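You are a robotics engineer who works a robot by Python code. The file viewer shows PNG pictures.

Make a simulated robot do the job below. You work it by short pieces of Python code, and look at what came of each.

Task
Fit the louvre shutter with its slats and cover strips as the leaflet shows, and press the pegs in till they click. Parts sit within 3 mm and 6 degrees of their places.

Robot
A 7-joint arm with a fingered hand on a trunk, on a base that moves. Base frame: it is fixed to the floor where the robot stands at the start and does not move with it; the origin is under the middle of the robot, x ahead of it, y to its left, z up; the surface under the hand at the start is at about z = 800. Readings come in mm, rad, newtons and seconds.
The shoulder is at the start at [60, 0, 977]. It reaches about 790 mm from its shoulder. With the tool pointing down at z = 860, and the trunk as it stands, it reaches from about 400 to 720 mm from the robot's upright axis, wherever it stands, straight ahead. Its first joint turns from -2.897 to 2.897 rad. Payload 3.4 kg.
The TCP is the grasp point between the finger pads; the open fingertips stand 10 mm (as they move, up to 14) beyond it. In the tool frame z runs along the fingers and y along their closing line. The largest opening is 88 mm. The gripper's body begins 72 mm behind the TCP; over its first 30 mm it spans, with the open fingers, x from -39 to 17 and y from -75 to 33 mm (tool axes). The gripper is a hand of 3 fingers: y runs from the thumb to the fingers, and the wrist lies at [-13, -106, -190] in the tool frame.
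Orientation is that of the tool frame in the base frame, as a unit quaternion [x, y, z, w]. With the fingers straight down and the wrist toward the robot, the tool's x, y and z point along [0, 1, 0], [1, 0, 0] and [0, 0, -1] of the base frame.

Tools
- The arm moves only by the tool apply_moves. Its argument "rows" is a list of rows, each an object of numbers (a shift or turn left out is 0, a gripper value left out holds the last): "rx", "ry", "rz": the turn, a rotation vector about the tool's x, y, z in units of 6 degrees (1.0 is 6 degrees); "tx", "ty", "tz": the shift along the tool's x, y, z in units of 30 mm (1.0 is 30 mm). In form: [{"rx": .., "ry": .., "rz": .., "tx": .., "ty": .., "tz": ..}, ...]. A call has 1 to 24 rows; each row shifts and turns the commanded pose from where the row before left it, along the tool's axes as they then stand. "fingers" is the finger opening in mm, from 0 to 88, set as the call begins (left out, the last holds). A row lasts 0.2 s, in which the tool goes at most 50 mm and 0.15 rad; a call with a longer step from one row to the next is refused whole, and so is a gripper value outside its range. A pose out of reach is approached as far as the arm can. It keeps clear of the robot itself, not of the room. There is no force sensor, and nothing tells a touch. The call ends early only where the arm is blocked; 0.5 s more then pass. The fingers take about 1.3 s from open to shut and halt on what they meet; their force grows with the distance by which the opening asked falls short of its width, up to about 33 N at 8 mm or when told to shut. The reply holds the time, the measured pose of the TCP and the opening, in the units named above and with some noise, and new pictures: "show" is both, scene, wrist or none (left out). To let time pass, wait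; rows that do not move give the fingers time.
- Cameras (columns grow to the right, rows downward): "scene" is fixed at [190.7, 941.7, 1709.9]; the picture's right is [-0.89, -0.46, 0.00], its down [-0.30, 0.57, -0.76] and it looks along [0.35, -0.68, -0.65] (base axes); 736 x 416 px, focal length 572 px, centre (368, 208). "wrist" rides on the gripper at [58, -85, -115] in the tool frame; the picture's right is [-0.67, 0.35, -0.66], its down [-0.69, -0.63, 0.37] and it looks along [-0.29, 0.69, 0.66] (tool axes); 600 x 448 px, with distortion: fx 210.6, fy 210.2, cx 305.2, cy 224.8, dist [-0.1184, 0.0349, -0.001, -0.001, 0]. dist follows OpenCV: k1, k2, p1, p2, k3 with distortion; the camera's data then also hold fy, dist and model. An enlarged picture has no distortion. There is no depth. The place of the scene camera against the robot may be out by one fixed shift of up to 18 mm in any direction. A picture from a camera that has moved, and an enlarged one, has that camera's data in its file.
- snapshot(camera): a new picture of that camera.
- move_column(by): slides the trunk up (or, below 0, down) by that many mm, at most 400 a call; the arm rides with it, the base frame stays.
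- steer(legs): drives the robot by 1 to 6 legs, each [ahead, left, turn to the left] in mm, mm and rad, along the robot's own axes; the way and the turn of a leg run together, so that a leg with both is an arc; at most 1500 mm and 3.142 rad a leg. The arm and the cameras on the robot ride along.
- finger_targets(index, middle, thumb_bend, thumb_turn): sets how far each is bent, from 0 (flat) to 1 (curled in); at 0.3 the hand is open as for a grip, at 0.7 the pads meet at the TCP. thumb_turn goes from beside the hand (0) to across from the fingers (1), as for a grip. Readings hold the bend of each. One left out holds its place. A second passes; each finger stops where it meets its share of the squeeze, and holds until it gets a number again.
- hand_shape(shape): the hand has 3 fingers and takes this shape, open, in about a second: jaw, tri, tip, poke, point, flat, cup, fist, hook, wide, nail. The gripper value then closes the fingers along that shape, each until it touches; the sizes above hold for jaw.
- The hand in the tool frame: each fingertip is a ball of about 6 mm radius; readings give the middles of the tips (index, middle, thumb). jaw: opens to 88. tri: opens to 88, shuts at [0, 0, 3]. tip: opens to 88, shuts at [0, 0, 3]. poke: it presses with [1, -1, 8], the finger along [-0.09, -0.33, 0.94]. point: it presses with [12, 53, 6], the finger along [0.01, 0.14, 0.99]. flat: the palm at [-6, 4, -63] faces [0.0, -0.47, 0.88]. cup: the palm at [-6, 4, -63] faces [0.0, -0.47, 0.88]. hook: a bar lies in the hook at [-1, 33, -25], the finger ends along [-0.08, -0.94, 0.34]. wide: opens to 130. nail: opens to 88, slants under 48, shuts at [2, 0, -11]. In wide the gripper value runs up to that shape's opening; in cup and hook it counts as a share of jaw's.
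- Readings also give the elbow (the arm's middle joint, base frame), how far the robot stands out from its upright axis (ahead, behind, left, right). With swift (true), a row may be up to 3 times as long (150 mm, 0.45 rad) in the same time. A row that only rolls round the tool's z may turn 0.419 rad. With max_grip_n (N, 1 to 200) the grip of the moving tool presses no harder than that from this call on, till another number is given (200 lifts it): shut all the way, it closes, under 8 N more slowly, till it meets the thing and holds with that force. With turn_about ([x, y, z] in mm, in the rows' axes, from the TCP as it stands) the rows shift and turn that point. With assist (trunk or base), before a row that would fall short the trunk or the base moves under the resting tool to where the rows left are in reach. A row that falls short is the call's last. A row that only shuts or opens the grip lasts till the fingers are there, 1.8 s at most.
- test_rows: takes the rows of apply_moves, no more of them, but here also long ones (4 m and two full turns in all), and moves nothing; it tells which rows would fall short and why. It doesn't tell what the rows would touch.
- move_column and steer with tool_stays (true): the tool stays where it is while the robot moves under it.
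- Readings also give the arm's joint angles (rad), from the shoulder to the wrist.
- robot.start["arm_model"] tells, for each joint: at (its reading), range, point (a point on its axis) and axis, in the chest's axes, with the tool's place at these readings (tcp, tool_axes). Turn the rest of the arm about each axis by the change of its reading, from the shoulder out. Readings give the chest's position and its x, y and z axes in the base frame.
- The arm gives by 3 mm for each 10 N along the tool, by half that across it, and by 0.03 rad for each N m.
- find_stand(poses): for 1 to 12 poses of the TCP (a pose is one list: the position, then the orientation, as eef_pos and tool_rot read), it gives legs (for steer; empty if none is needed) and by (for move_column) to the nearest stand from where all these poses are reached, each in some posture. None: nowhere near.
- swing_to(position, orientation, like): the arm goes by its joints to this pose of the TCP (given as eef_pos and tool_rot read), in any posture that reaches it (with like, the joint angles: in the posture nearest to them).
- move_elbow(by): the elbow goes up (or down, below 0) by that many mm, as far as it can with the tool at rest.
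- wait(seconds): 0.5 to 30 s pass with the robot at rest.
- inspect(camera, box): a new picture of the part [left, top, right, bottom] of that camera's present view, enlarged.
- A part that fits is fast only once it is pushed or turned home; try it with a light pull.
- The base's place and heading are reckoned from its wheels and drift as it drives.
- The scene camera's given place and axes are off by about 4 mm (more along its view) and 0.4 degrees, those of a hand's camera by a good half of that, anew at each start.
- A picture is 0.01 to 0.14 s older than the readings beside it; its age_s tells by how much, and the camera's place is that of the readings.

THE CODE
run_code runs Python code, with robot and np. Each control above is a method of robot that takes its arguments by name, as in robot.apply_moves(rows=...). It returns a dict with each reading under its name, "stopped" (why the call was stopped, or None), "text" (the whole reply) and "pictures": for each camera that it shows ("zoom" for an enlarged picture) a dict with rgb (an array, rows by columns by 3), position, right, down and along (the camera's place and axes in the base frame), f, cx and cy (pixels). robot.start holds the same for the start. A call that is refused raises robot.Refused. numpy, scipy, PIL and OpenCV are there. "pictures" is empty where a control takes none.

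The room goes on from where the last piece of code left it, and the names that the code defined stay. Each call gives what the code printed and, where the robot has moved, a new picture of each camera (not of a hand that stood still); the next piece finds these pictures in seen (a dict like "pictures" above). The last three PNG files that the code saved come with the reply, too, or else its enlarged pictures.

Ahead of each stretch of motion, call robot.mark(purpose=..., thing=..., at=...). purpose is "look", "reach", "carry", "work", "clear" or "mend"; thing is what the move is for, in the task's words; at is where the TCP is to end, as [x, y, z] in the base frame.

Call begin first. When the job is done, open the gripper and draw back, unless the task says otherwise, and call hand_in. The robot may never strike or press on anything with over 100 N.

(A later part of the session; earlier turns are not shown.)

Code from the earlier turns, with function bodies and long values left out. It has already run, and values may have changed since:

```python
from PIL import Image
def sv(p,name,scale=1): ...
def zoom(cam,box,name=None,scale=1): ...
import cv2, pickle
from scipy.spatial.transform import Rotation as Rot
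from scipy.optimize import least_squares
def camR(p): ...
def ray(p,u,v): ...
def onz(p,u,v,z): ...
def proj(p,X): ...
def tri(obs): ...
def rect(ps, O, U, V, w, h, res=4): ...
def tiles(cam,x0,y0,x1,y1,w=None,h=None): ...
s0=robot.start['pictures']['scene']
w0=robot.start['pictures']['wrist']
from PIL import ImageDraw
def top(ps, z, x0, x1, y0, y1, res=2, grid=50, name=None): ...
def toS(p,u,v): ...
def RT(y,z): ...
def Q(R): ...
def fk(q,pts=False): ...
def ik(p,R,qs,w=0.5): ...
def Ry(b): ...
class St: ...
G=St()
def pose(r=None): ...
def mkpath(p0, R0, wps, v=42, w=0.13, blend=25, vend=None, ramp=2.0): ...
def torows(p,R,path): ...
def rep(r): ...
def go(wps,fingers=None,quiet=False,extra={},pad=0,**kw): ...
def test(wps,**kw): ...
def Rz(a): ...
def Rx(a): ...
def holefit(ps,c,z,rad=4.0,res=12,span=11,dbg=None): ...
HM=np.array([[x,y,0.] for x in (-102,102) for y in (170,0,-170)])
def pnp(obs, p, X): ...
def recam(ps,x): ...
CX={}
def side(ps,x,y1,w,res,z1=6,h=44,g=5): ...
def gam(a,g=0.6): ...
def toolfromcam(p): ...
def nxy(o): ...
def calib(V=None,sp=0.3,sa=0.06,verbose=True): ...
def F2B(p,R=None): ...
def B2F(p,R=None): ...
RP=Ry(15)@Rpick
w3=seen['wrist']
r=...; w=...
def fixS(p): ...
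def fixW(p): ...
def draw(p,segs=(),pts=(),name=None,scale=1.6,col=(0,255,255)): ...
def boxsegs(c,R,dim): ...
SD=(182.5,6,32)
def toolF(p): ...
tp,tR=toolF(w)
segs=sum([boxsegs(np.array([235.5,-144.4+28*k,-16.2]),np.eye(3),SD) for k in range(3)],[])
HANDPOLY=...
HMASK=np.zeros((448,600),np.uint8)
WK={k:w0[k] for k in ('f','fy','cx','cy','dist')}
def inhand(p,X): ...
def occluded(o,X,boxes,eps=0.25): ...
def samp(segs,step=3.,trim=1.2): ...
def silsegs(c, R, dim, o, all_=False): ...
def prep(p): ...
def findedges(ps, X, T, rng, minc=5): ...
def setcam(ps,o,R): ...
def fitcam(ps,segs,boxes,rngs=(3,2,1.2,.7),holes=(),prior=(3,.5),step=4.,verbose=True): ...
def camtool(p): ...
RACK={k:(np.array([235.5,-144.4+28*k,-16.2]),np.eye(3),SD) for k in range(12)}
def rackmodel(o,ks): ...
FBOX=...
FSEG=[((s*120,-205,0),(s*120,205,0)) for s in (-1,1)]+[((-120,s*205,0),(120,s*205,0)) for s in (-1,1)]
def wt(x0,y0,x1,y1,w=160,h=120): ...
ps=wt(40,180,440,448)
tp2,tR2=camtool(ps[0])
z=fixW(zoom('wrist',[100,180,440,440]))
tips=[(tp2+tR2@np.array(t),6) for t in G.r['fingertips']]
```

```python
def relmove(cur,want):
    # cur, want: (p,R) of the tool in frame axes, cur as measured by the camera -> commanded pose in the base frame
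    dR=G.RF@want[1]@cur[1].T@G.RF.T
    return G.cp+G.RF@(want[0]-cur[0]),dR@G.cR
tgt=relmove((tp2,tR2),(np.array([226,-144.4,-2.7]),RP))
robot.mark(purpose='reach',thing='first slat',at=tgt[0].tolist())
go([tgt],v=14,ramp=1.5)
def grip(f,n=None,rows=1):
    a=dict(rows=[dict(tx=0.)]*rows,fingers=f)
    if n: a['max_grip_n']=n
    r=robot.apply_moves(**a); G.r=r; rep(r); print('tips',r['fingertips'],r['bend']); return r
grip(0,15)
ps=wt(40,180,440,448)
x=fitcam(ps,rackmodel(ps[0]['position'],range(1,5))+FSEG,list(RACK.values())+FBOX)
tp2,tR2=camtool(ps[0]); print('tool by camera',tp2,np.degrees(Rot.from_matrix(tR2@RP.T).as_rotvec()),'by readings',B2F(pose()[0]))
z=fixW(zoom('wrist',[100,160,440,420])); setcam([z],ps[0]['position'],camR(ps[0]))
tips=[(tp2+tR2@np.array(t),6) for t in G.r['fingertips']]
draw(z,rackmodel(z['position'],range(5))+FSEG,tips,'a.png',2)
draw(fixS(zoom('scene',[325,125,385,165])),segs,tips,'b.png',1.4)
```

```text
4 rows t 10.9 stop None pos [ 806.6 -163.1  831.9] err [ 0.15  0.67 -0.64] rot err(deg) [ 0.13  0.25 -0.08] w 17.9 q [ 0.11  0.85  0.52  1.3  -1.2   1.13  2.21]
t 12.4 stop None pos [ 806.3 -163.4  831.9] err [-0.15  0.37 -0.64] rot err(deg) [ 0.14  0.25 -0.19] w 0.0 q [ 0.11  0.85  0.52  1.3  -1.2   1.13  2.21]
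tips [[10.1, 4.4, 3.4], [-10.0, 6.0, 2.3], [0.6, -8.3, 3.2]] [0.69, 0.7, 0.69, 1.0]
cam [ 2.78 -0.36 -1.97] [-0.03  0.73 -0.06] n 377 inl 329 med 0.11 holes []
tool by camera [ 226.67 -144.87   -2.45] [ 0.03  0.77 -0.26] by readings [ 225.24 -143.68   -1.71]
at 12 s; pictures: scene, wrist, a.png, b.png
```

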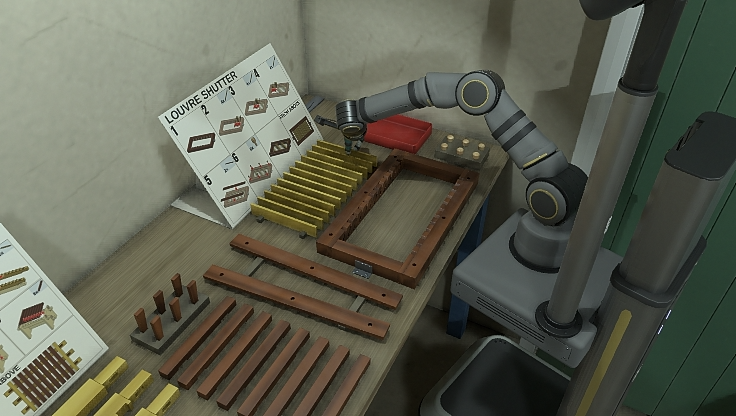

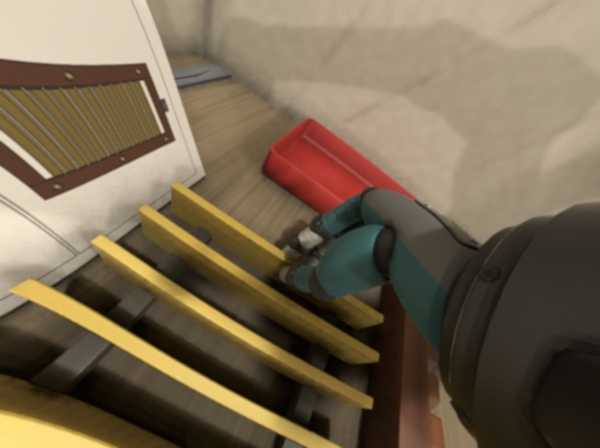

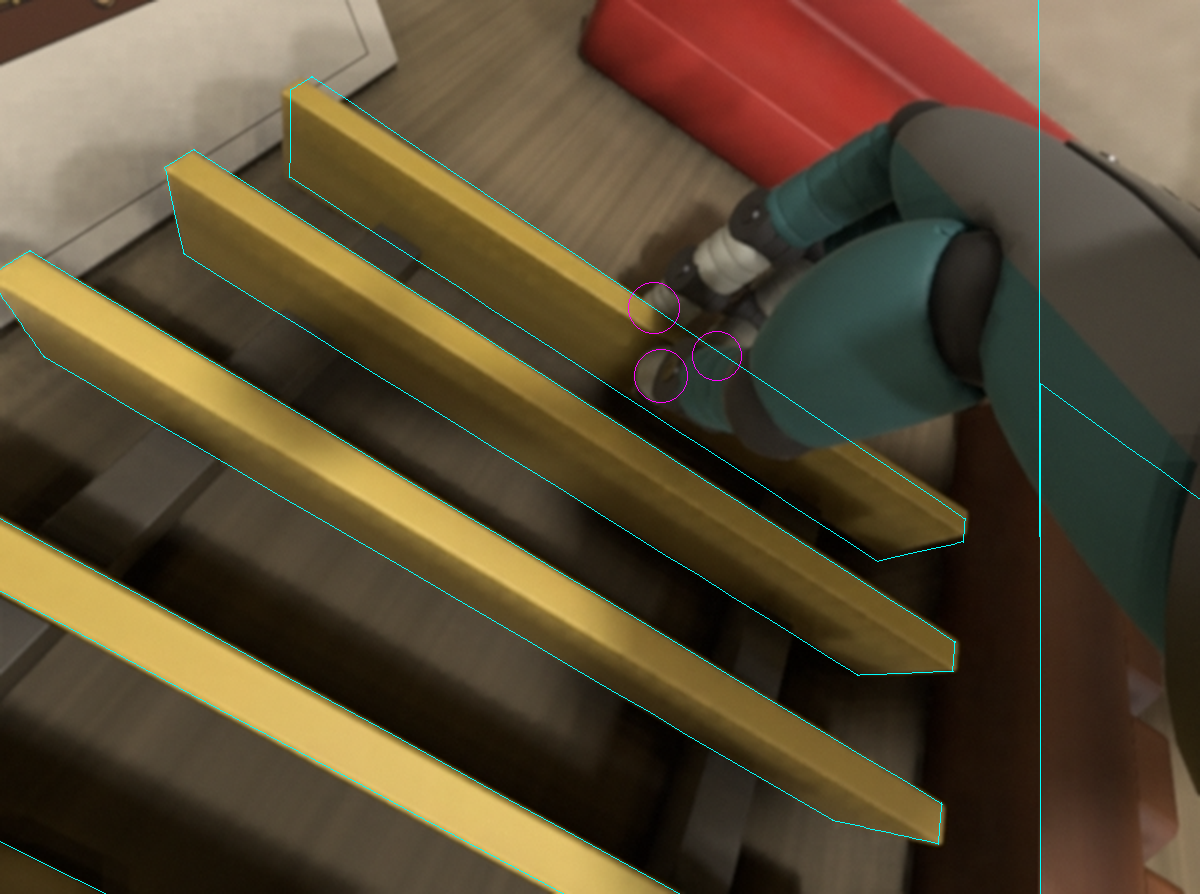

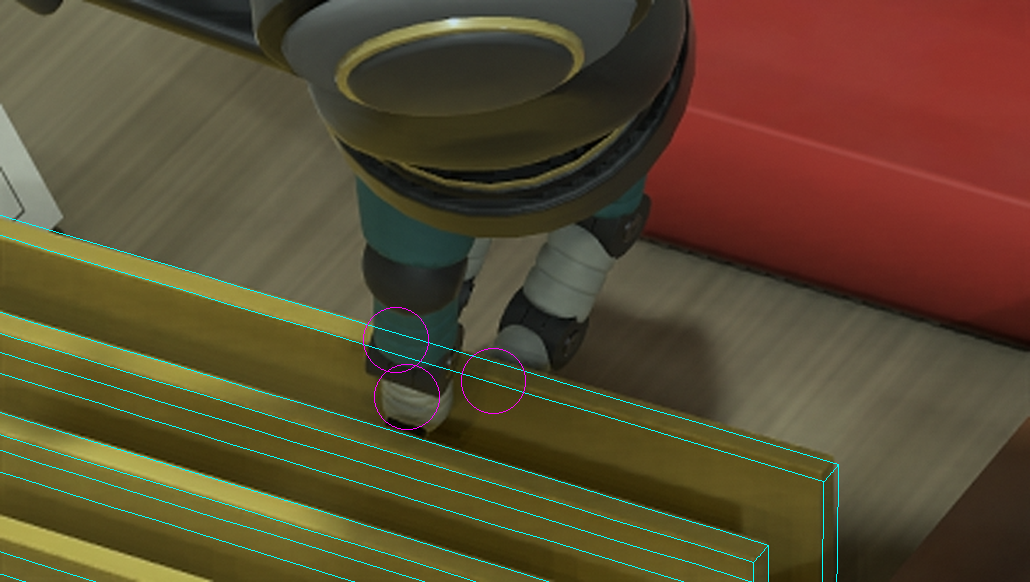

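```python
def fitbox(views,c,R,dim,boxes,rngs=(3,2,1.2,.7),step=4.,verbose=True,prior=(5,8),wts=None):
    c=np.array(c,float); x=np.zeros(6)
    def ps_(x): return c+x[:3],Rot.from_rotvec(x[3:]).as_matrix()@R
    for rng in rngs:
        cc,RR=ps_(x); D=[]
        for ps in views:
            o=np.array(ps[0]['position']); X,T=samp(silsegs(cc,RR,dim,o),step); Xw=X@RR.T+cc
            v=~occluded(o,Xw,boxes)
            if ps[0]['rgb'].shape[1]==600: v&=~inhand(ps[0],Xw)
            elif getattr(G,'socc',None) is not None: v&=~occluded(o,Xw,G.socc)
            E=findedges(ps,Xw[v],(T@RR.T)[v],rng); D.append((o,camR(ps[0]),X[v][E[:,0].astype(int)],E))
        def f(x,sep=False):
            cc,RR=ps_(x); out=[]
            for o,Rc,X,E in D:
                q=(X@RR.T+cc-o)@Rc; out.append(((q[:,:2]/q[:,2:]-E[:,1:3])*E[:,3:5]).sum(1)*q[:,2])
            if sep: return out
            return np.concatenate(out+[x[:3]/prior[0]*.15,x[3:]/np.radians(prior[1])*.15])
        s=least_squares(f,x,loss='cauchy',f_scale=max(rng*.2,.15),x_scale=[1,1,1,.01,.01,.01]); x=s.x
    if verbose: print('box',x[:3],np.degrees(x[3:]),[(len(r),int(np.sum(abs(r)<.3))) for r in f(x,True)])
    return ps_(x)
def st(x0,y0,x1,y1): return [fixS(p) for p in tiles('scene',x0,y0,x1,y1)]
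def sbox(X,m=10):
    uv=proj(fixS(s0),X); return [max(int(uv[:,0].min())-m,0),max(int(uv[:,1].min())-m,0),int(uv[:,0].max())+m,int(uv[:,1].max())+m]
def corners(c,R,dim): return np.array([c+R@(np.array(dim)/2*[a,b,d]) for a in (-1,1) for b in (-1,1) for d in (-1,1)])
ss=st(*sbox(corners(*RACK[0])))
cs,Rs=fitbox([ps,ss],*RACK[0],[RACK[k] for k in range(1,12)])
print(cs)
zoom('wrist',[255,220,355,300],'a.png',1.8)
z=fixS(zoom('scene',[310,130,390,175])); draw(z,[(cs+Rs@a,cs+Rs@b) for a,b in silsegs(cs,Rs,SD,z['position'])],name='b.png')
```

```text
box [0.87 0.1  1.01] [-0.56  0.36  0.73] [(102, 77), (84, 82)]
[ 236.37 -144.3   -15.19]
at 12 s; pictures: a.png, b.png
```

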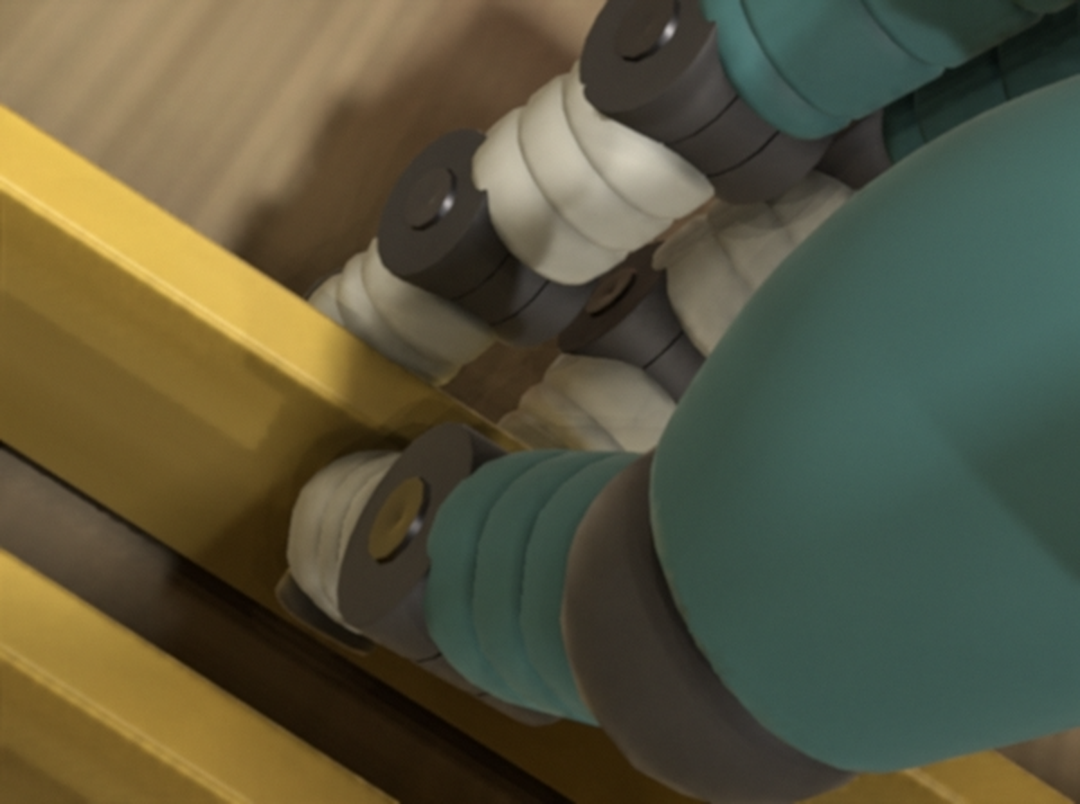

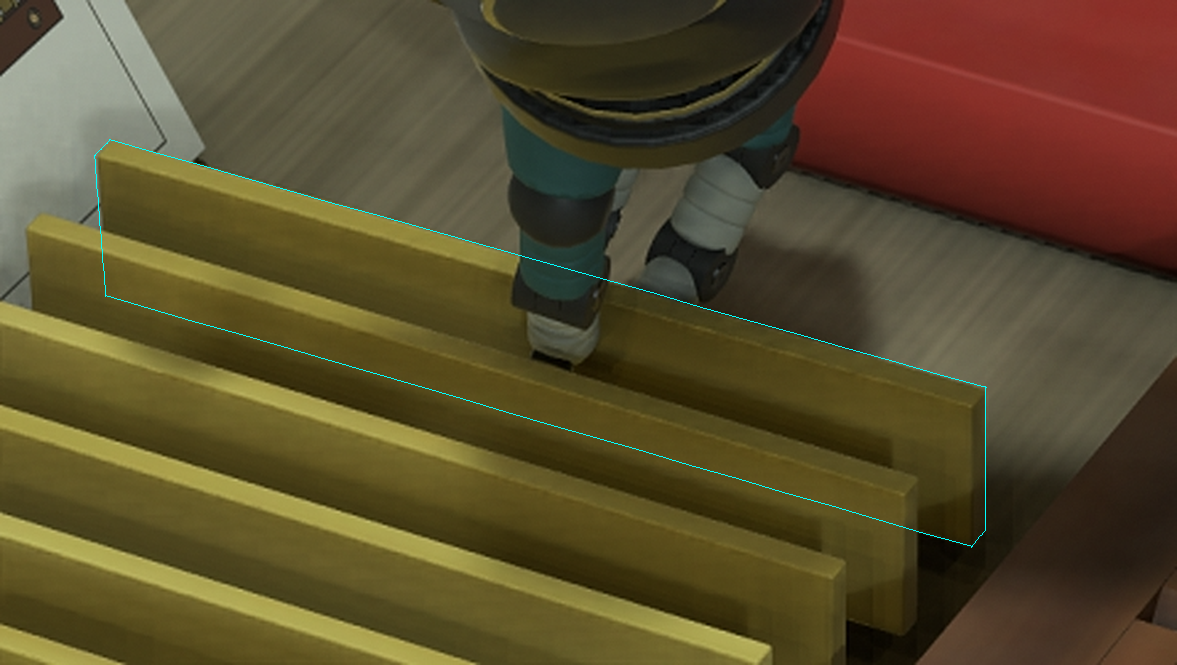

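```python
RS=Rx(35); DD=np.array([0,np.sin(np.radians(35)),-np.cos(np.radians(35))]); NN=np.array([0,np.cos(np.radians(35)),np.sin(np.radians(35))])
def seat(k,s=0,n=0): return np.array([0,-160.4+27*k+10.8,-15.4])-s*DD+n*NN
def toolfor(c,R,hold):
    Rt=R@hold[1].T; return c-Rt@hold[0],Rt
G.hold=(tR2.T@(cs-tp2),tR2.T@Rs); print(G.hold[0])
cur=(tp2,tR2); RACK.pop(0)
up=relmove(cur,(tp2+[0,0,50],tR2)); pre=relmove(cur,toolfor(seat(3,54),RS,G.hold))
wps=[(*relmove(cur,(tp2+[0,0,18],tR2)),12),(*up,25),pre]
test(wps,blend=[1,14])
robot.mark(purpose='carry',thing='first slat',at=pre[0].tolist())
r=go(wps,blend=[1,14]); print(r['fingertips'])
```

```text
[ 6.27 -0.61 14.74]
11 every row is in reach
fingertips at the last pose, as now bent (base frame): [[581.0, -128.0, 871.0], [562.0, -127.0, 866.0], [573.0, -117.0, 877.0]]
11 rows t 15.2 stop None pos [ 570.3 -126.1  874.3] err [ 0.18 -0.6   0.37] rot err(deg) [-0.21  0.24 -0.01] w 0.6 q [ 0.89 -0.14  0.73  2.3   0.19  0.74  1.21]
[[6.4, 4.2, 4.3], [-9.2, 7.6, 2.6], [0.0, -8.3, 1.4]]
at 15 s; pictures: scene, wrist
```

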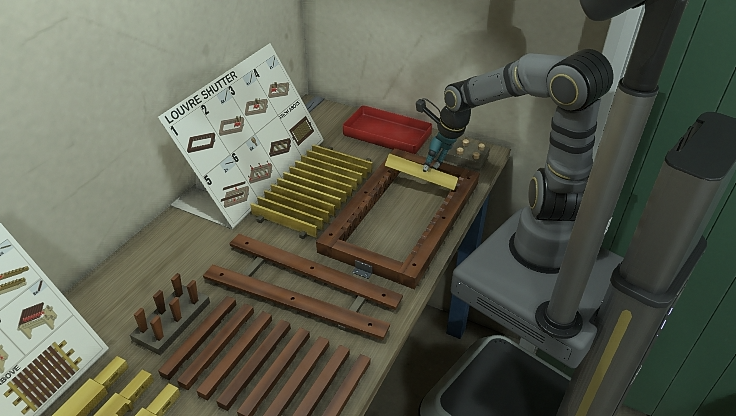

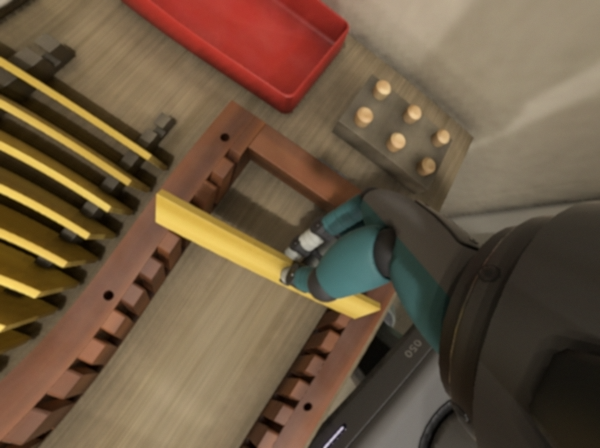

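```python
FSEG2=FSEG+[((s*80,y0,0),(s*80,y0+15,0)) for s in (-1,1) for y0 in (-160.4+27*np.arange(11)+6.3)]+[((s*92,-204,0),(s*92,204,0)) for s in ()]
def locate(extra_boxes=(),box=(60,100,400,448),verbose=True):
    ps=wt(*box); hs=[]
    for h in HM:
        if inhand(ps[0],h+np.array([[5,0,0],[-5,0,0],[0,5,0],[0,-5,0.]])).any(): continue
        if occluded(np.array(ps[0]['position']),h+np.array([[6,0,0],[-6,0,0],[0,6,0],[0,-6,0.]]),extra_boxes).any(): continue
        o=holefit(ps,h,0)
        if o and o['rms']<.2 and 3.8<o['r']<4.7: hs.append((h,nxy(o)))
    fitcam(ps,FSEG2,list(extra_boxes)+list(RACK.values()),holes=hs,verbose=verbose)
    return ps,hs
def heldpred(tool): return tool[0]+tool[1]@G.hold[0],tool[1]@G.hold[1]
tool=B2F(*pose()); c,R=heldpred(tool)
ps,hs=locate([(c,R,(195,20,45))]); tool=camtool(ps[0]); c,R=heldpred(tool)
print(len(hs),'tool',tool[0],'readings',B2F(pose()[0]))
ss=st(*sbox(corners(c,R,SD),12))
G.socc=None
c,R=fitbox([ps,ss],c,R,SD,[],rngs=(12,8,5,3,2,1.2,.7))
def slaterr(c,R,k):
    e=c-seat(k); a=np.degrees(Rot.from_matrix(RS.T@R).as_rotvec())
    le=[c+R@np.array([sx*91,0,-16])-seat(k) for sx in (-1,1)]
    print('slot',k,'x %.2f n %.2f s %.2f'%(e[0],e@NN,-e@DD),'roll,pitch,yaw',a,'lead ends (x,n,s):',[np.array([l[0],l@NN,16-l@DD]) for l in le])
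slaterr(c,R,3)
def show(ps,c,R,dim=SD,wbox=(120,130,420,400),extra=()):
    z=fixW(zoom('wrist',list(wbox))); setcam([z],ps[0]['position'],camR(ps[0]))
    draw(z,[(c+R@a,c+R@b) for a,b in silsegs(c,R,dim,z['position'])]+list(extra),name='a.png',scale=1.7)
    z=fixS(zoom('scene',sbox(corners(c,R,dim),12))); draw(z,[(c+R@a,c+R@b) for a,b in silsegs(c,R,dim,z['position'])],name='b.png',scale=1.4)
show(ps,c,R,extra=FSEG2)
```

```text
cam [-0.76  0.38 -0.2 ] [-0.1  -0.06 -0.11] n 221 inl 217 med 0.07 holes [ 0.01 -0.01 -0.1  -0.01 -0.05  0.08]
3 tool [ -10.9  -108.61   41.28] readings [ -10.88 -107.09   40.64]
box [0.39 1.65 1.63] [ 2.21 -6.59  5.62] [(98, 77), (135, 131)]
slot 3 x -0.52 n 2.50 s 57.25 roll,pitch,yaw [ 1.77 -3.17  8.49] lead ends (x,n,s): [array([-89.54, -10.29,  52.07]), array([90.19, 16.41, 62.5 ])]
at 15 s; pictures: a.png, b.png
```

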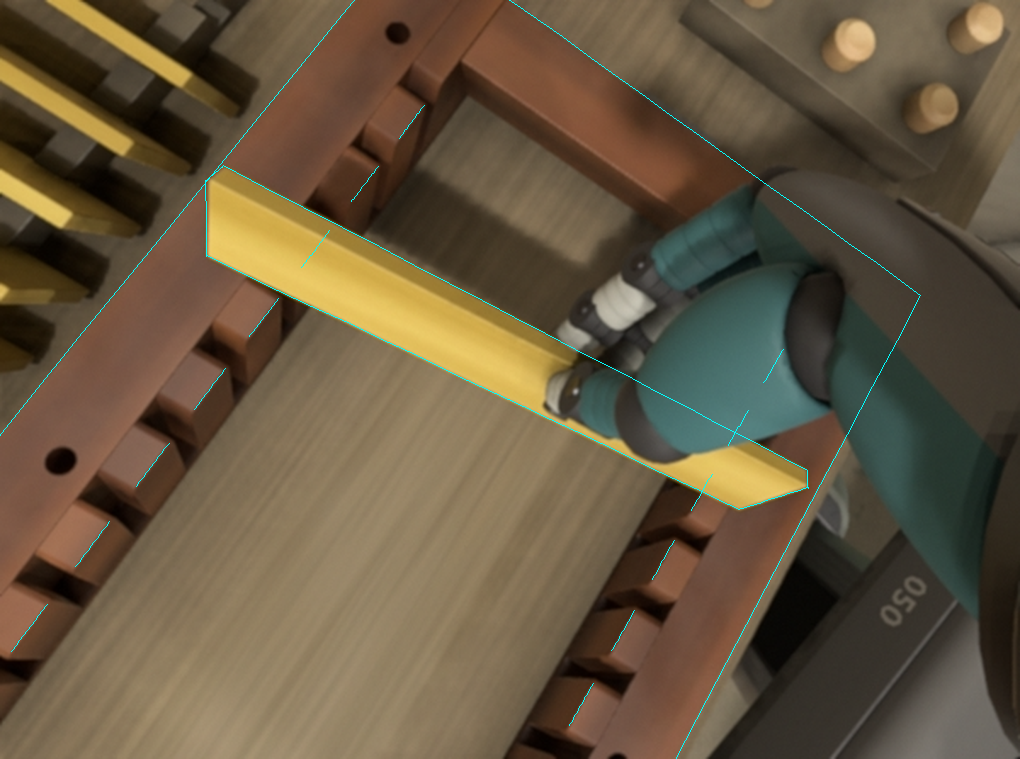

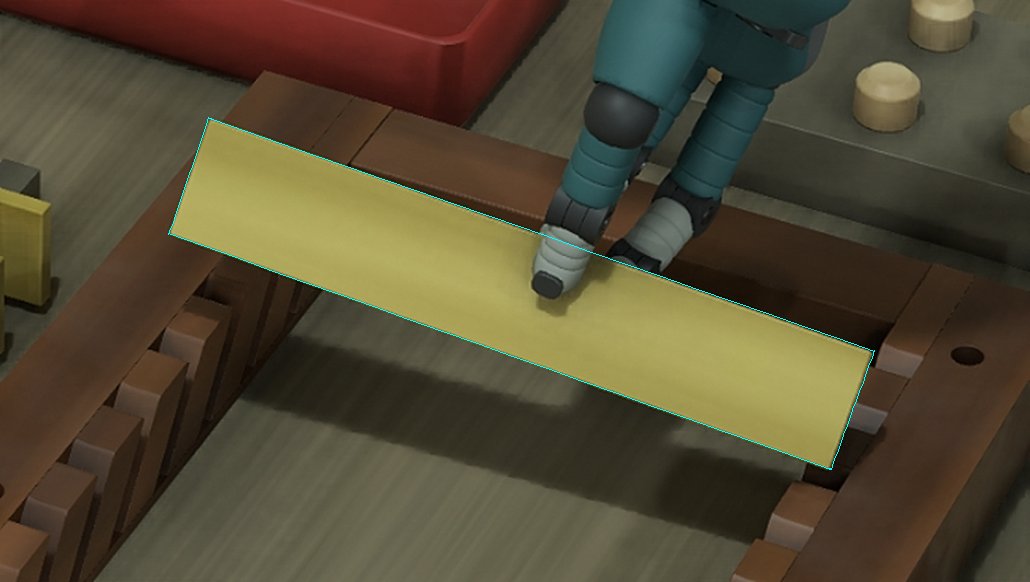

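```python
def sethold(tool,c,R):
    h=(tool[1].T@(c-tool[0]),tool[1].T@R)
    print('hold',h[0],np.degrees(Rot.from_matrix(RP.T@h[1].T).as_rotvec()) if False else np.degrees(Rot.from_matrix(RP@h[1]).as_rotvec())); G.hold=h
sethold(tool,c,R)
def measure(k,rngs=(4,3,2,1.2,.7),seated=()):
    tool=B2F(*pose()); c,R=heldpred(tool)
    ps,hs=locate([(c,R,(195,20,45))]+list(seated)); tool=camtool(ps[0]); c,R=heldpred(tool)
    ss=st(*sbox(corners(c,R,SD),12))
    c,R=fitbox([ps,ss],c,R,SD,FBOX+list(seated),rngs=rngs); slaterr(c,R,k); sethold(tool,c,R)
    G.tool=tool;G.c=c;G.R=R;G.ps=ps
tgt=relmove(tool,toolfor(seat(3,42),RS,G.hold))
robot.mark(purpose='carry',thing='first slat',at=tgt[0].tolist())
r=go([tgt],v=10,w=0.06); print(r['fingertips'])
measure(3); show(G.ps,G.c,G.R)
```

```text
hold [ 6.71 -2.9  14.46] [ 1.73 -2.6   9.33]
5 rows t 16.7 stop None pos [ 571.2 -116.3  862.4] err [0.12 1.29 0.8 ] rot err(deg) [ 0.01 -0.13  0.12] w 1.0 q [ 0.88 -0.03  0.85  2.24 -0.05  0.82  1.57]
[[2.2, 4.3, 3.2], [-9.4, 6.0, 3.0], [0.2, -7.8, 2.3]]
cam [-0.73 -0.13 -0.09] [-0.12  0.03  0.02] n 202 inl 199 med 0.07 holes [ 0.01  0.04 -0.09 -0.04 -0.07  0.18]
box [ 4.03 -0.88  0.07] [-12.3   -1.03  -2.15] [(48, 21), (114, 99)]
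slot 3 x 3.96 n 0.73 s 40.80 roll,pitch,yaw [-12.11  -2.22  -0.79] lead ends (x,n,s): [array([-86.37,  -1.75,  37.54]), array([95.47, -3.5 , 44.8 ])]
hold [10.82 -2.83 14.81] [-10.36  -5.57   7.85]
at 17 s; pictures: scene, wrist, a.png, b.png
```

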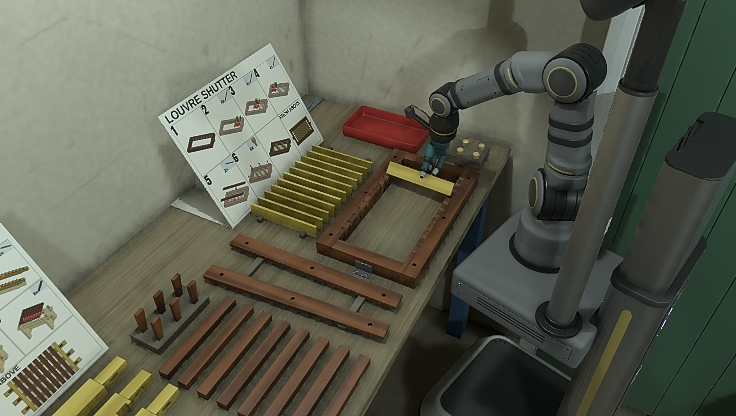

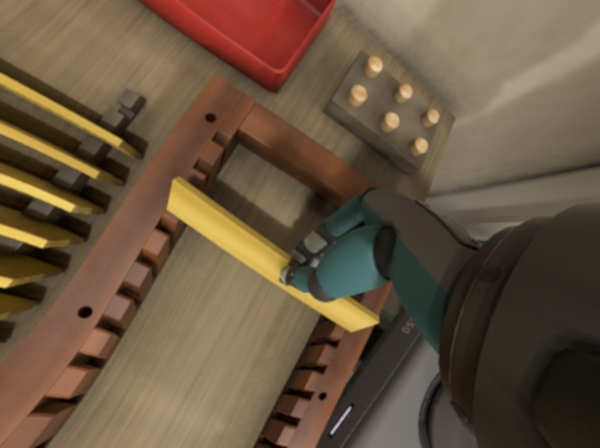

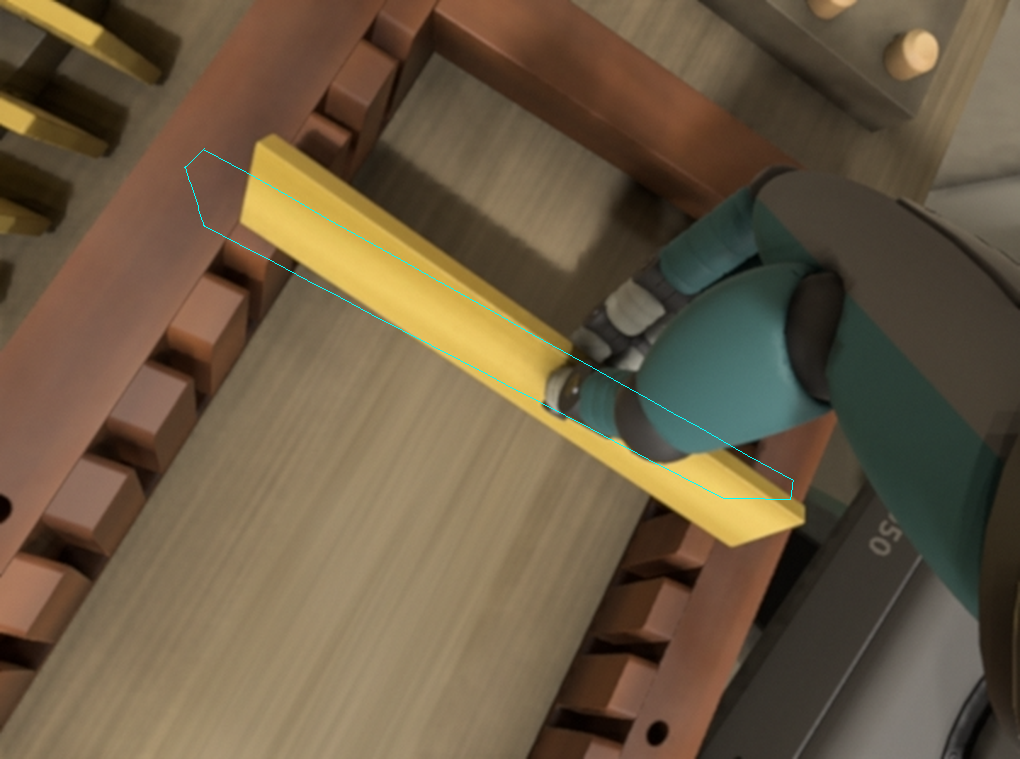

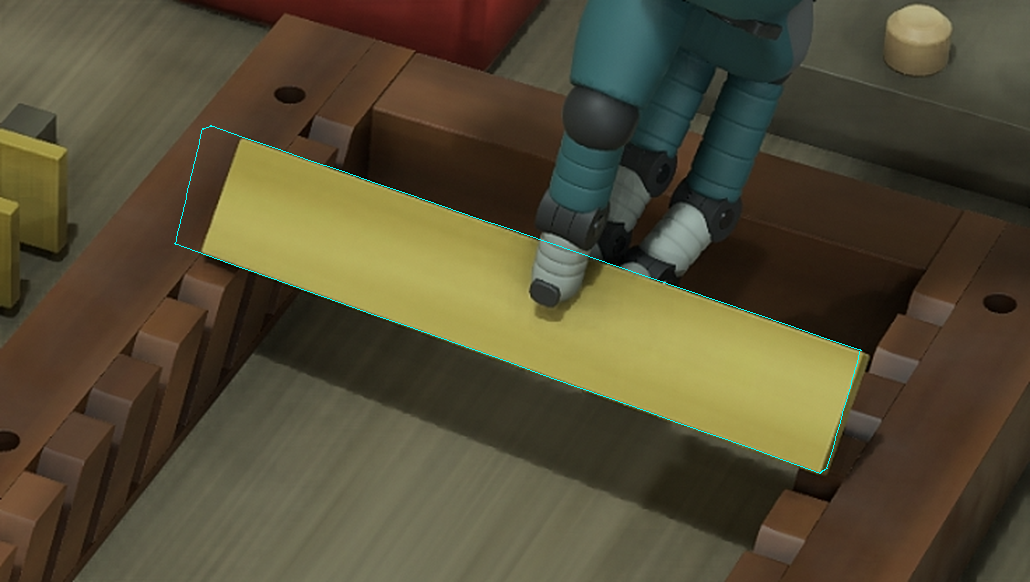

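```python
def yellowfit(ps,ss,c,R,boxes=()):
    best=None
    for yaw in (-9,0,9):
        R_=R@Rz(yaw)
        c1,R1_=fitbox([ps,ss],c,R_,SD,list(boxes),rngs=(10,6,3,1.5,.7),verbose=False)
        sc=score([ps,ss],c1,R1_,SD,list(boxes))
        if best is None or sc>best[0]: best=(sc,c1,R1_)
    return best
def score(views,c,R,dim,boxes):
    n=0;m=0
    for ps in views:
        o=np.array(ps[0]['position']); X,T=samp(silsegs(c,R,dim,o),4.); Xw=X@R.T+c; v=~occluded(o,Xw,boxes)
        if ps[0]['rgb'].shape[1]==600: v&=~inhand(ps[0],Xw)
        E=findedges(ps,Xw[v],(T@R.T)[v],.7,minc=15); q=(Xw[v][E[:,0].astype(int)]-o)@camR(ps[0])
        r=((q[:,:2]/q[:,2:]-E[:,1:3])*E[:,3:5]).sum(1)*q[:,2]; n+=np.sum(abs(r)<.35); m+=v.sum()
    return n/m
def measure(k,seated=(),v=False):
    tool=B2F(*pose()); c,R=heldpred(tool)
    ps,hs=locate([(c,R,(195,30,45))]+list(seated),verbose=v); tool=camtool(ps[0]); c,R=heldpred(tool)
    ss=st(*sbox(corners(c,R,SD),12))
    sc,c,R=yellowfit(ps,ss,c,R,FBOX+list(seated)); print('score %.2f'%sc,'holes',len(hs),end=' '); slaterr(c,R,k); sethold(tool,c,R)
    G.tool=tool;G.c=c;G.R=R;G.ps=ps
G.hold=(np.array([6.7,-1.5,14.5]),RP.T@Rz(2))
measure(3)
for i in range(3):
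    G.r=robot.wait(seconds=0.5); print(G.r['t'],G.r['fingertips'],G.r['bend']); measure(3)
show(G.ps,G.c,G.R)
```

```text
score 0.95 holes 3 slot 3 x -0.76 n 0.86 s 40.63 roll,pitch,yaw [ 3.82 -1.97 -7.35] lead ends (x,n,s): [array([-90.35,  13.62,  37.95]), array([90.05, -9.85, 43.4 ])]
hold [ 6.22 -2.21 13.98] [ 5.65 -3.98  1.67]
17.2 [[9.7, 3.9, 4.5], [-9.4, 6.0, 3.0], [2.5, -8.2, 1.7]] [0.7, 0.7, 0.68, 1.0]
score 0.98 holes 3 slot 3 x 1.55 n -0.37 s 41.08 roll,pitch,yaw [ 3.9  -3.4  -8.98] lead ends (x,n,s): [array([-87.14,  15.01,  36.27]), array([ 92.31, -13.73,  46.03])]
hold [ 8.73 -1.48 14.17] [ 5.85 -5.35 -0.02]
17.7 [[4.4, 3.8, 4.6], [-9.6, 5.1, 2.2], [0.6, -7.5, 2.6]] [0.7, 0.71, 0.68, 1.0]
score 0.98 holes 3 slot 3 x 0.63 n 0.41 s 40.46 roll,pitch,yaw [-0.15 -2.23 -7.19] lead ends (x,n,s): [array([-88.96,  11.71,  36.92]), array([ 91.47, -11.05,  44.03])]
hold [ 7.55 -2.15 14.49] [ 1.68 -4.55  1.74]
18.2 [[3.9, 5.5, 3.9], [-8.7, 5.5, 1.9], [0.0, -8.3, 1.7]] [0.7, 0.7, 0.68, 1.0]
score 0.99 holes 3 slot 3 x 0.06 n 0.30 s 40.33 roll,pitch,yaw [ 1.32 -2.61 -7.62] lead ends (x,n,s): [array([-89.3 ,  12.73,  36.36]), array([ 90.91, -11.49,  44.34])]
hold [ 6.99 -1.93 14.52] [ 3.19 -4.8   1.32]
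at 18 s; pictures: scene, wrist, a.png, b.png
```

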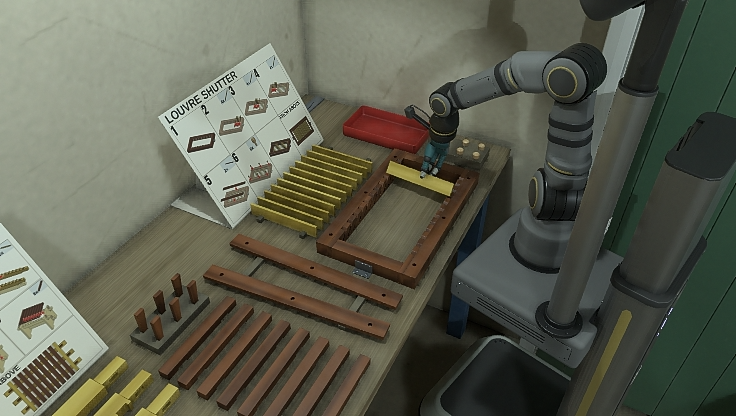

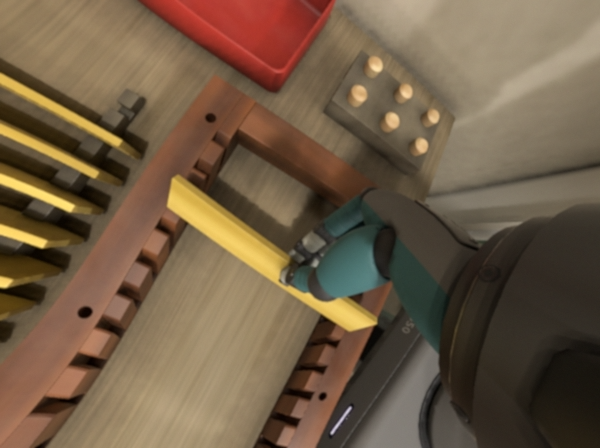

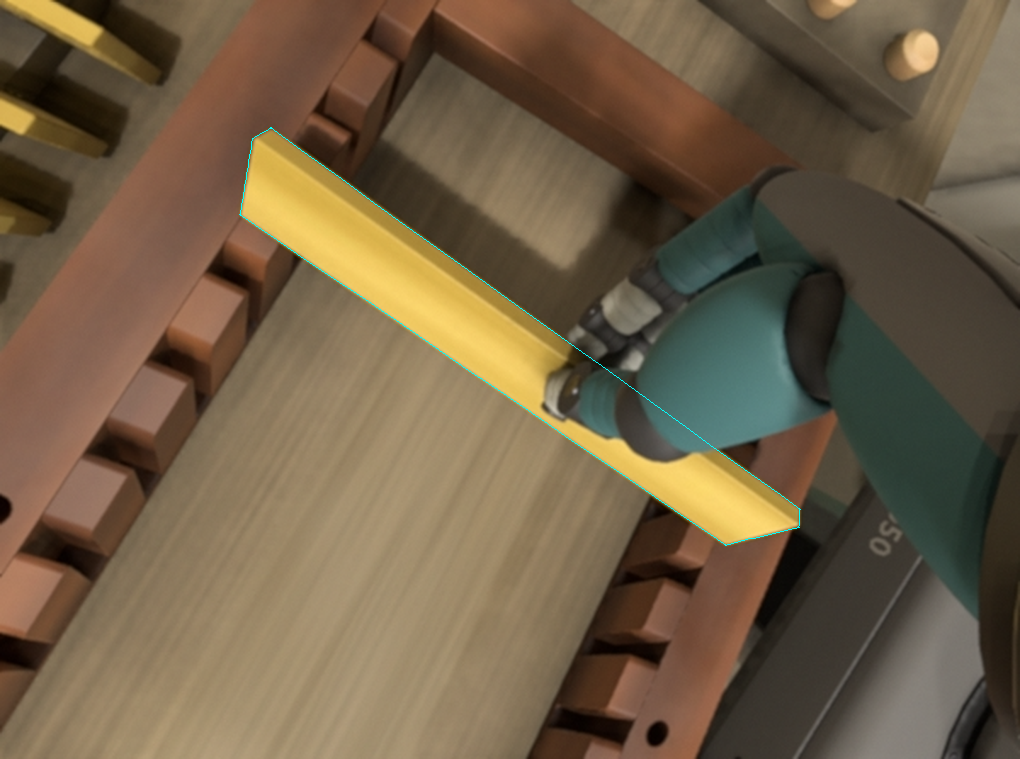

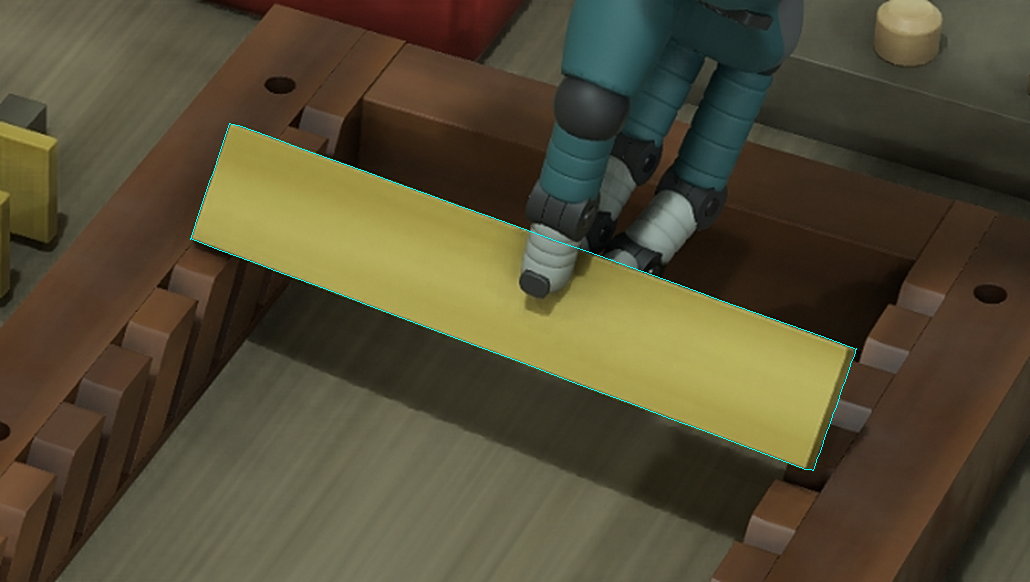

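```python
tgt=relmove(G.tool,toolfor(seat(3,46),RS,G.hold))
robot.mark(purpose='mend',thing='first slat',at=tgt[0].tolist())
r=go([tgt],v=8,w=0.06,extra=dict(max_grip_n=6)); print(r['fingertips']); measure(3)
for i in range(2):
    G.r=robot.wait(seconds=0.5); print(G.r['t'],G.r['width'],G.r['fingertips'],G.r['bend']); measure(3)
show(G.ps,G.c,G.R)
```

```text
5 rows t 19.6 stop None pos [ 572.2 -121.1  864.9] err [ 0.53  1.09 -0.97] rot err(deg) [ 0.07  0.02 -0.05] w 0.0 q [ 0.88 -0.06  0.82  2.25 -0.02  0.78  1.38]
[[4.5, 5.6, 4.4], [-8.4, 6.5, 3.4], [0.4, -9.0, 2.7]]
score 0.91 holes 3 slot 3 x 0.76 n -0.42 s 46.10 roll,pitch,yaw [-0.6  -1.41  1.06] lead ends (x,n,s): [array([-89.8 ,  -2.28,  43.87]), array([92.11,  1.11, 48.33])]
hold [ 7.48 -1.89 14.55] [ 2.5  -6.22  2.77]
20.1 0.0 [[4.5, 5.6, 4.4], [-8.4, 6.5, 3.4], [0.4, -9.0, 2.7]] [0.69, 0.7, 0.7, 1.0]
score 0.92 holes 3 slot 3 x 0.92 n -0.73 s 45.90 roll,pitch,yaw [-0.64 -1.25  1.5 ] lead ends (x,n,s): [array([-89.68,  -3.31,  43.93]), array([92.22,  1.49, 47.89])]
hold [ 7.52 -1.83 14.61] [ 2.44 -6.3   2.96]
20.6 0.0 [[4.5, 5.6, 4.4], [-8.4, 6.5, 3.4], [0.4, -9.0, 2.7]] [0.69, 0.7, 0.7, 1.0]
score 0.92 holes 3 slot 3 x 0.88 n -0.74 s 45.87 roll,pitch,yaw [-0.7  -1.29  1.53] lead ends (x,n,s): [array([-89.7 ,  -3.37,  43.84]), array([92.19,  1.5 , 47.92])]
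hold [ 7.49 -1.84 14.61] [ 2.36 -6.34  2.98]
at 21 s; pictures: scene, wrist, a.png, b.png
```

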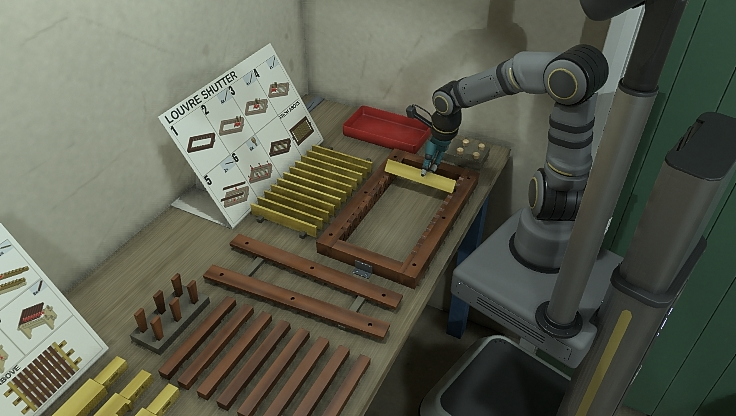

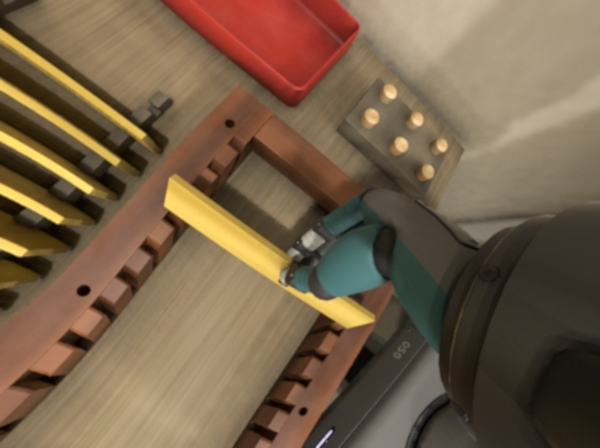

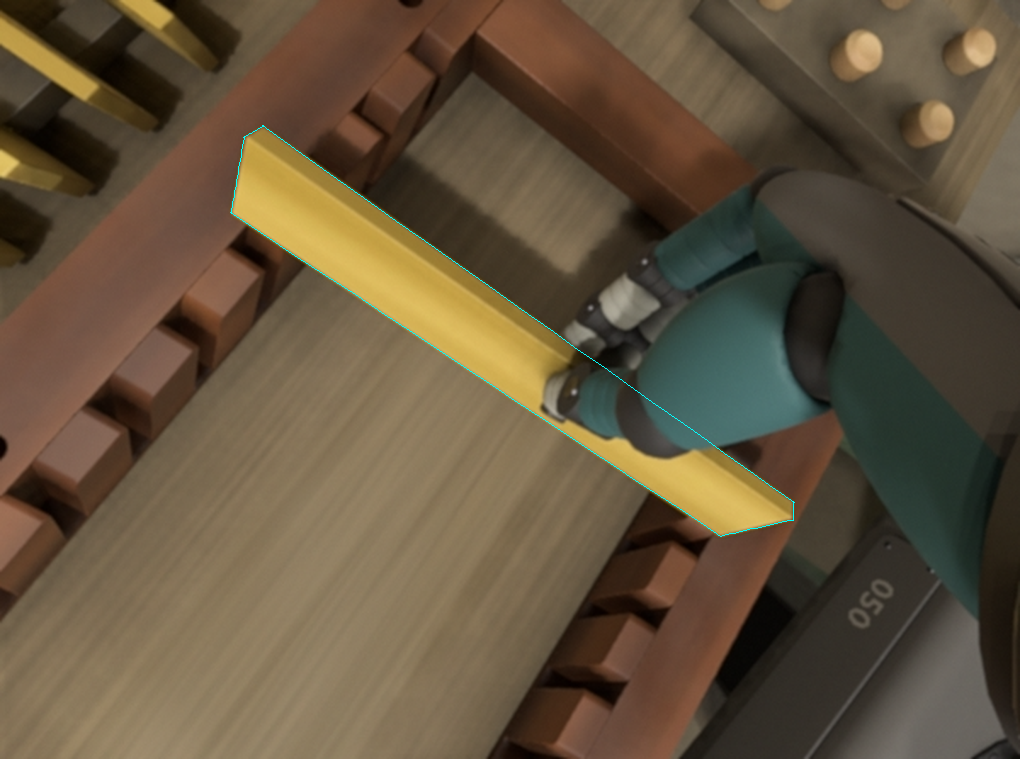

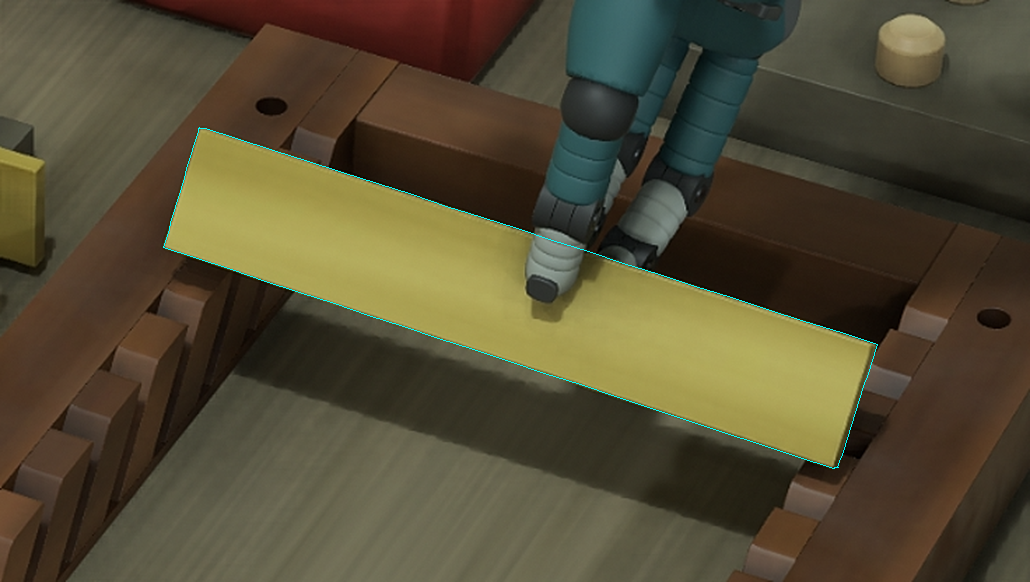

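```python
tgt=relmove(G.tool,toolfor(seat(3,39.5),RS,G.hold))
robot.mark(purpose='carry',thing='first slat',at=tgt[0].tolist())
r=go([tgt],v=6,w=0.04,pad=2); print(r['fingertips']); measure(3)
show(G.ps,G.c,G.R)
```

```text
5 rows t 21.8 stop None pos [ 570.9 -117.7  863.1] err [-0.18  0.26  1.79] rot err(deg) [ 0.2  -0.02 -0.01] w 0.3 q [ 0.87 -0.02  0.83  2.24 -0.05  0.81  1.43]
[[6.4, 6.0, 4.2], [-8.8, 7.1, 3.3], [0.6, -8.3, 3.6]]
score 0.96 holes 3 slot 3 x 0.04 n 0.15 s 40.44 roll,pitch,yaw [0.2  1.5  0.64] lead ends (x,n,s): [array([-91.34,  -0.81,  42.82]), array([90.58,  1.22, 38.06])]
hold [ 7.4  -1.42 14.84] [ 2.4  -4.65  3.6 ]
at 22 s; pictures: scene, wrist, a.png, b.png
```

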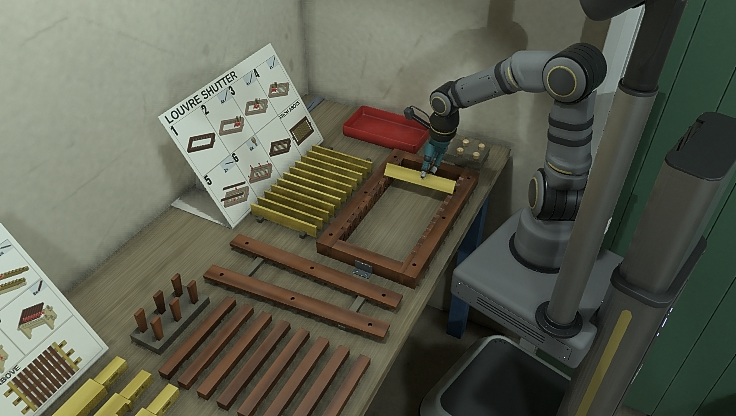

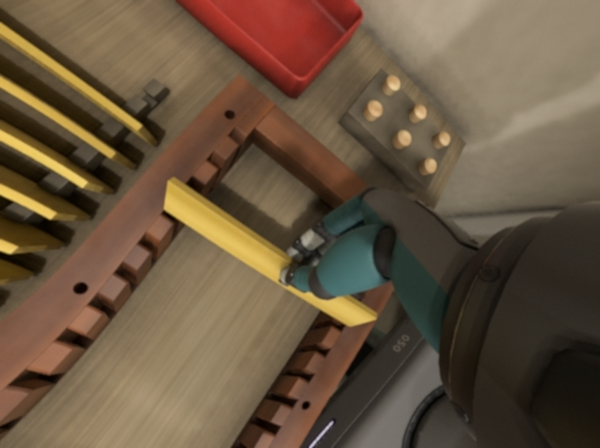

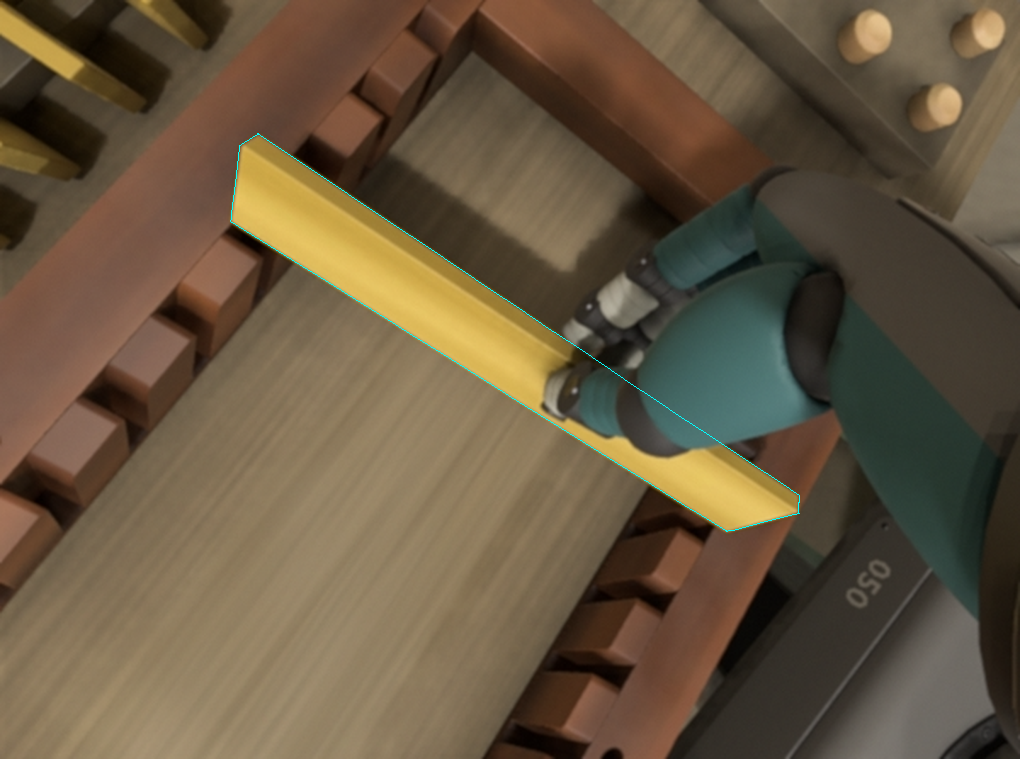

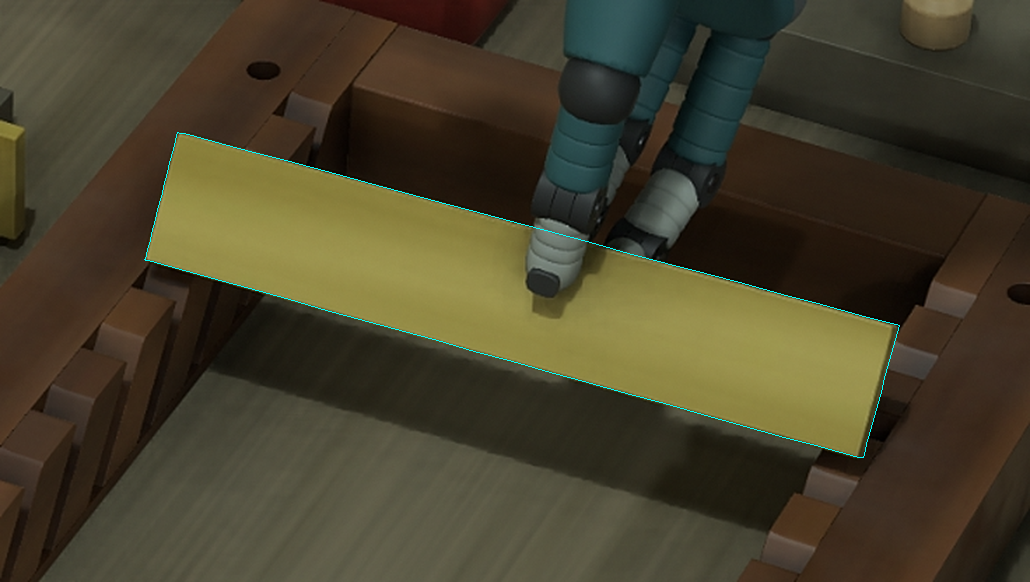

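```python
Rm=RS@Rot.from_euler('y',0.4,degrees=True).as_matrix()
a=relmove(G.tool,toolfor(seat(3,37.5,-0.2),Rm,G.hold)); b=relmove(G.tool,toolfor(seat(3,25,-0.2),Rm,G.hold))
robot.mark(purpose='carry',thing='first slat',at=b[0].tolist())
r=go([(*a,3),(*b,5)],w=0.02,blend=1,ramp=1,pad=1); print(r['fingertips']); measure(3)
show(G.ps,G.c,G.R)
```

```text
6 rows t 23.1 stop None pos [ 572.4 -109.7  849.3] err [ 1.6  -0.54  0.9 ] rot err(deg) [-0.    0.32  0.21] w 0.3 q [ 0.85  0.    0.85  2.27 -0.1   0.76  1.52]
[[6.4, 6.0, 4.2], [-8.8, 7.1, 3.3], [0.6, -8.3, 3.6]]
score 0.88 holes 2 slot 3 x 0.16 n -0.15 s 25.40 roll,pitch,yaw [2.27 1.25 0.01] lead ends (x,n,s): [array([-91.17,   0.43,  27.4 ]), array([90.79,  0.55, 23.43])]
hold [ 7.33 -1.86 15.01] [ 4.9  -3.99  3.83]
at 23 s; pictures: scene, wrist, a.png, b.png
```

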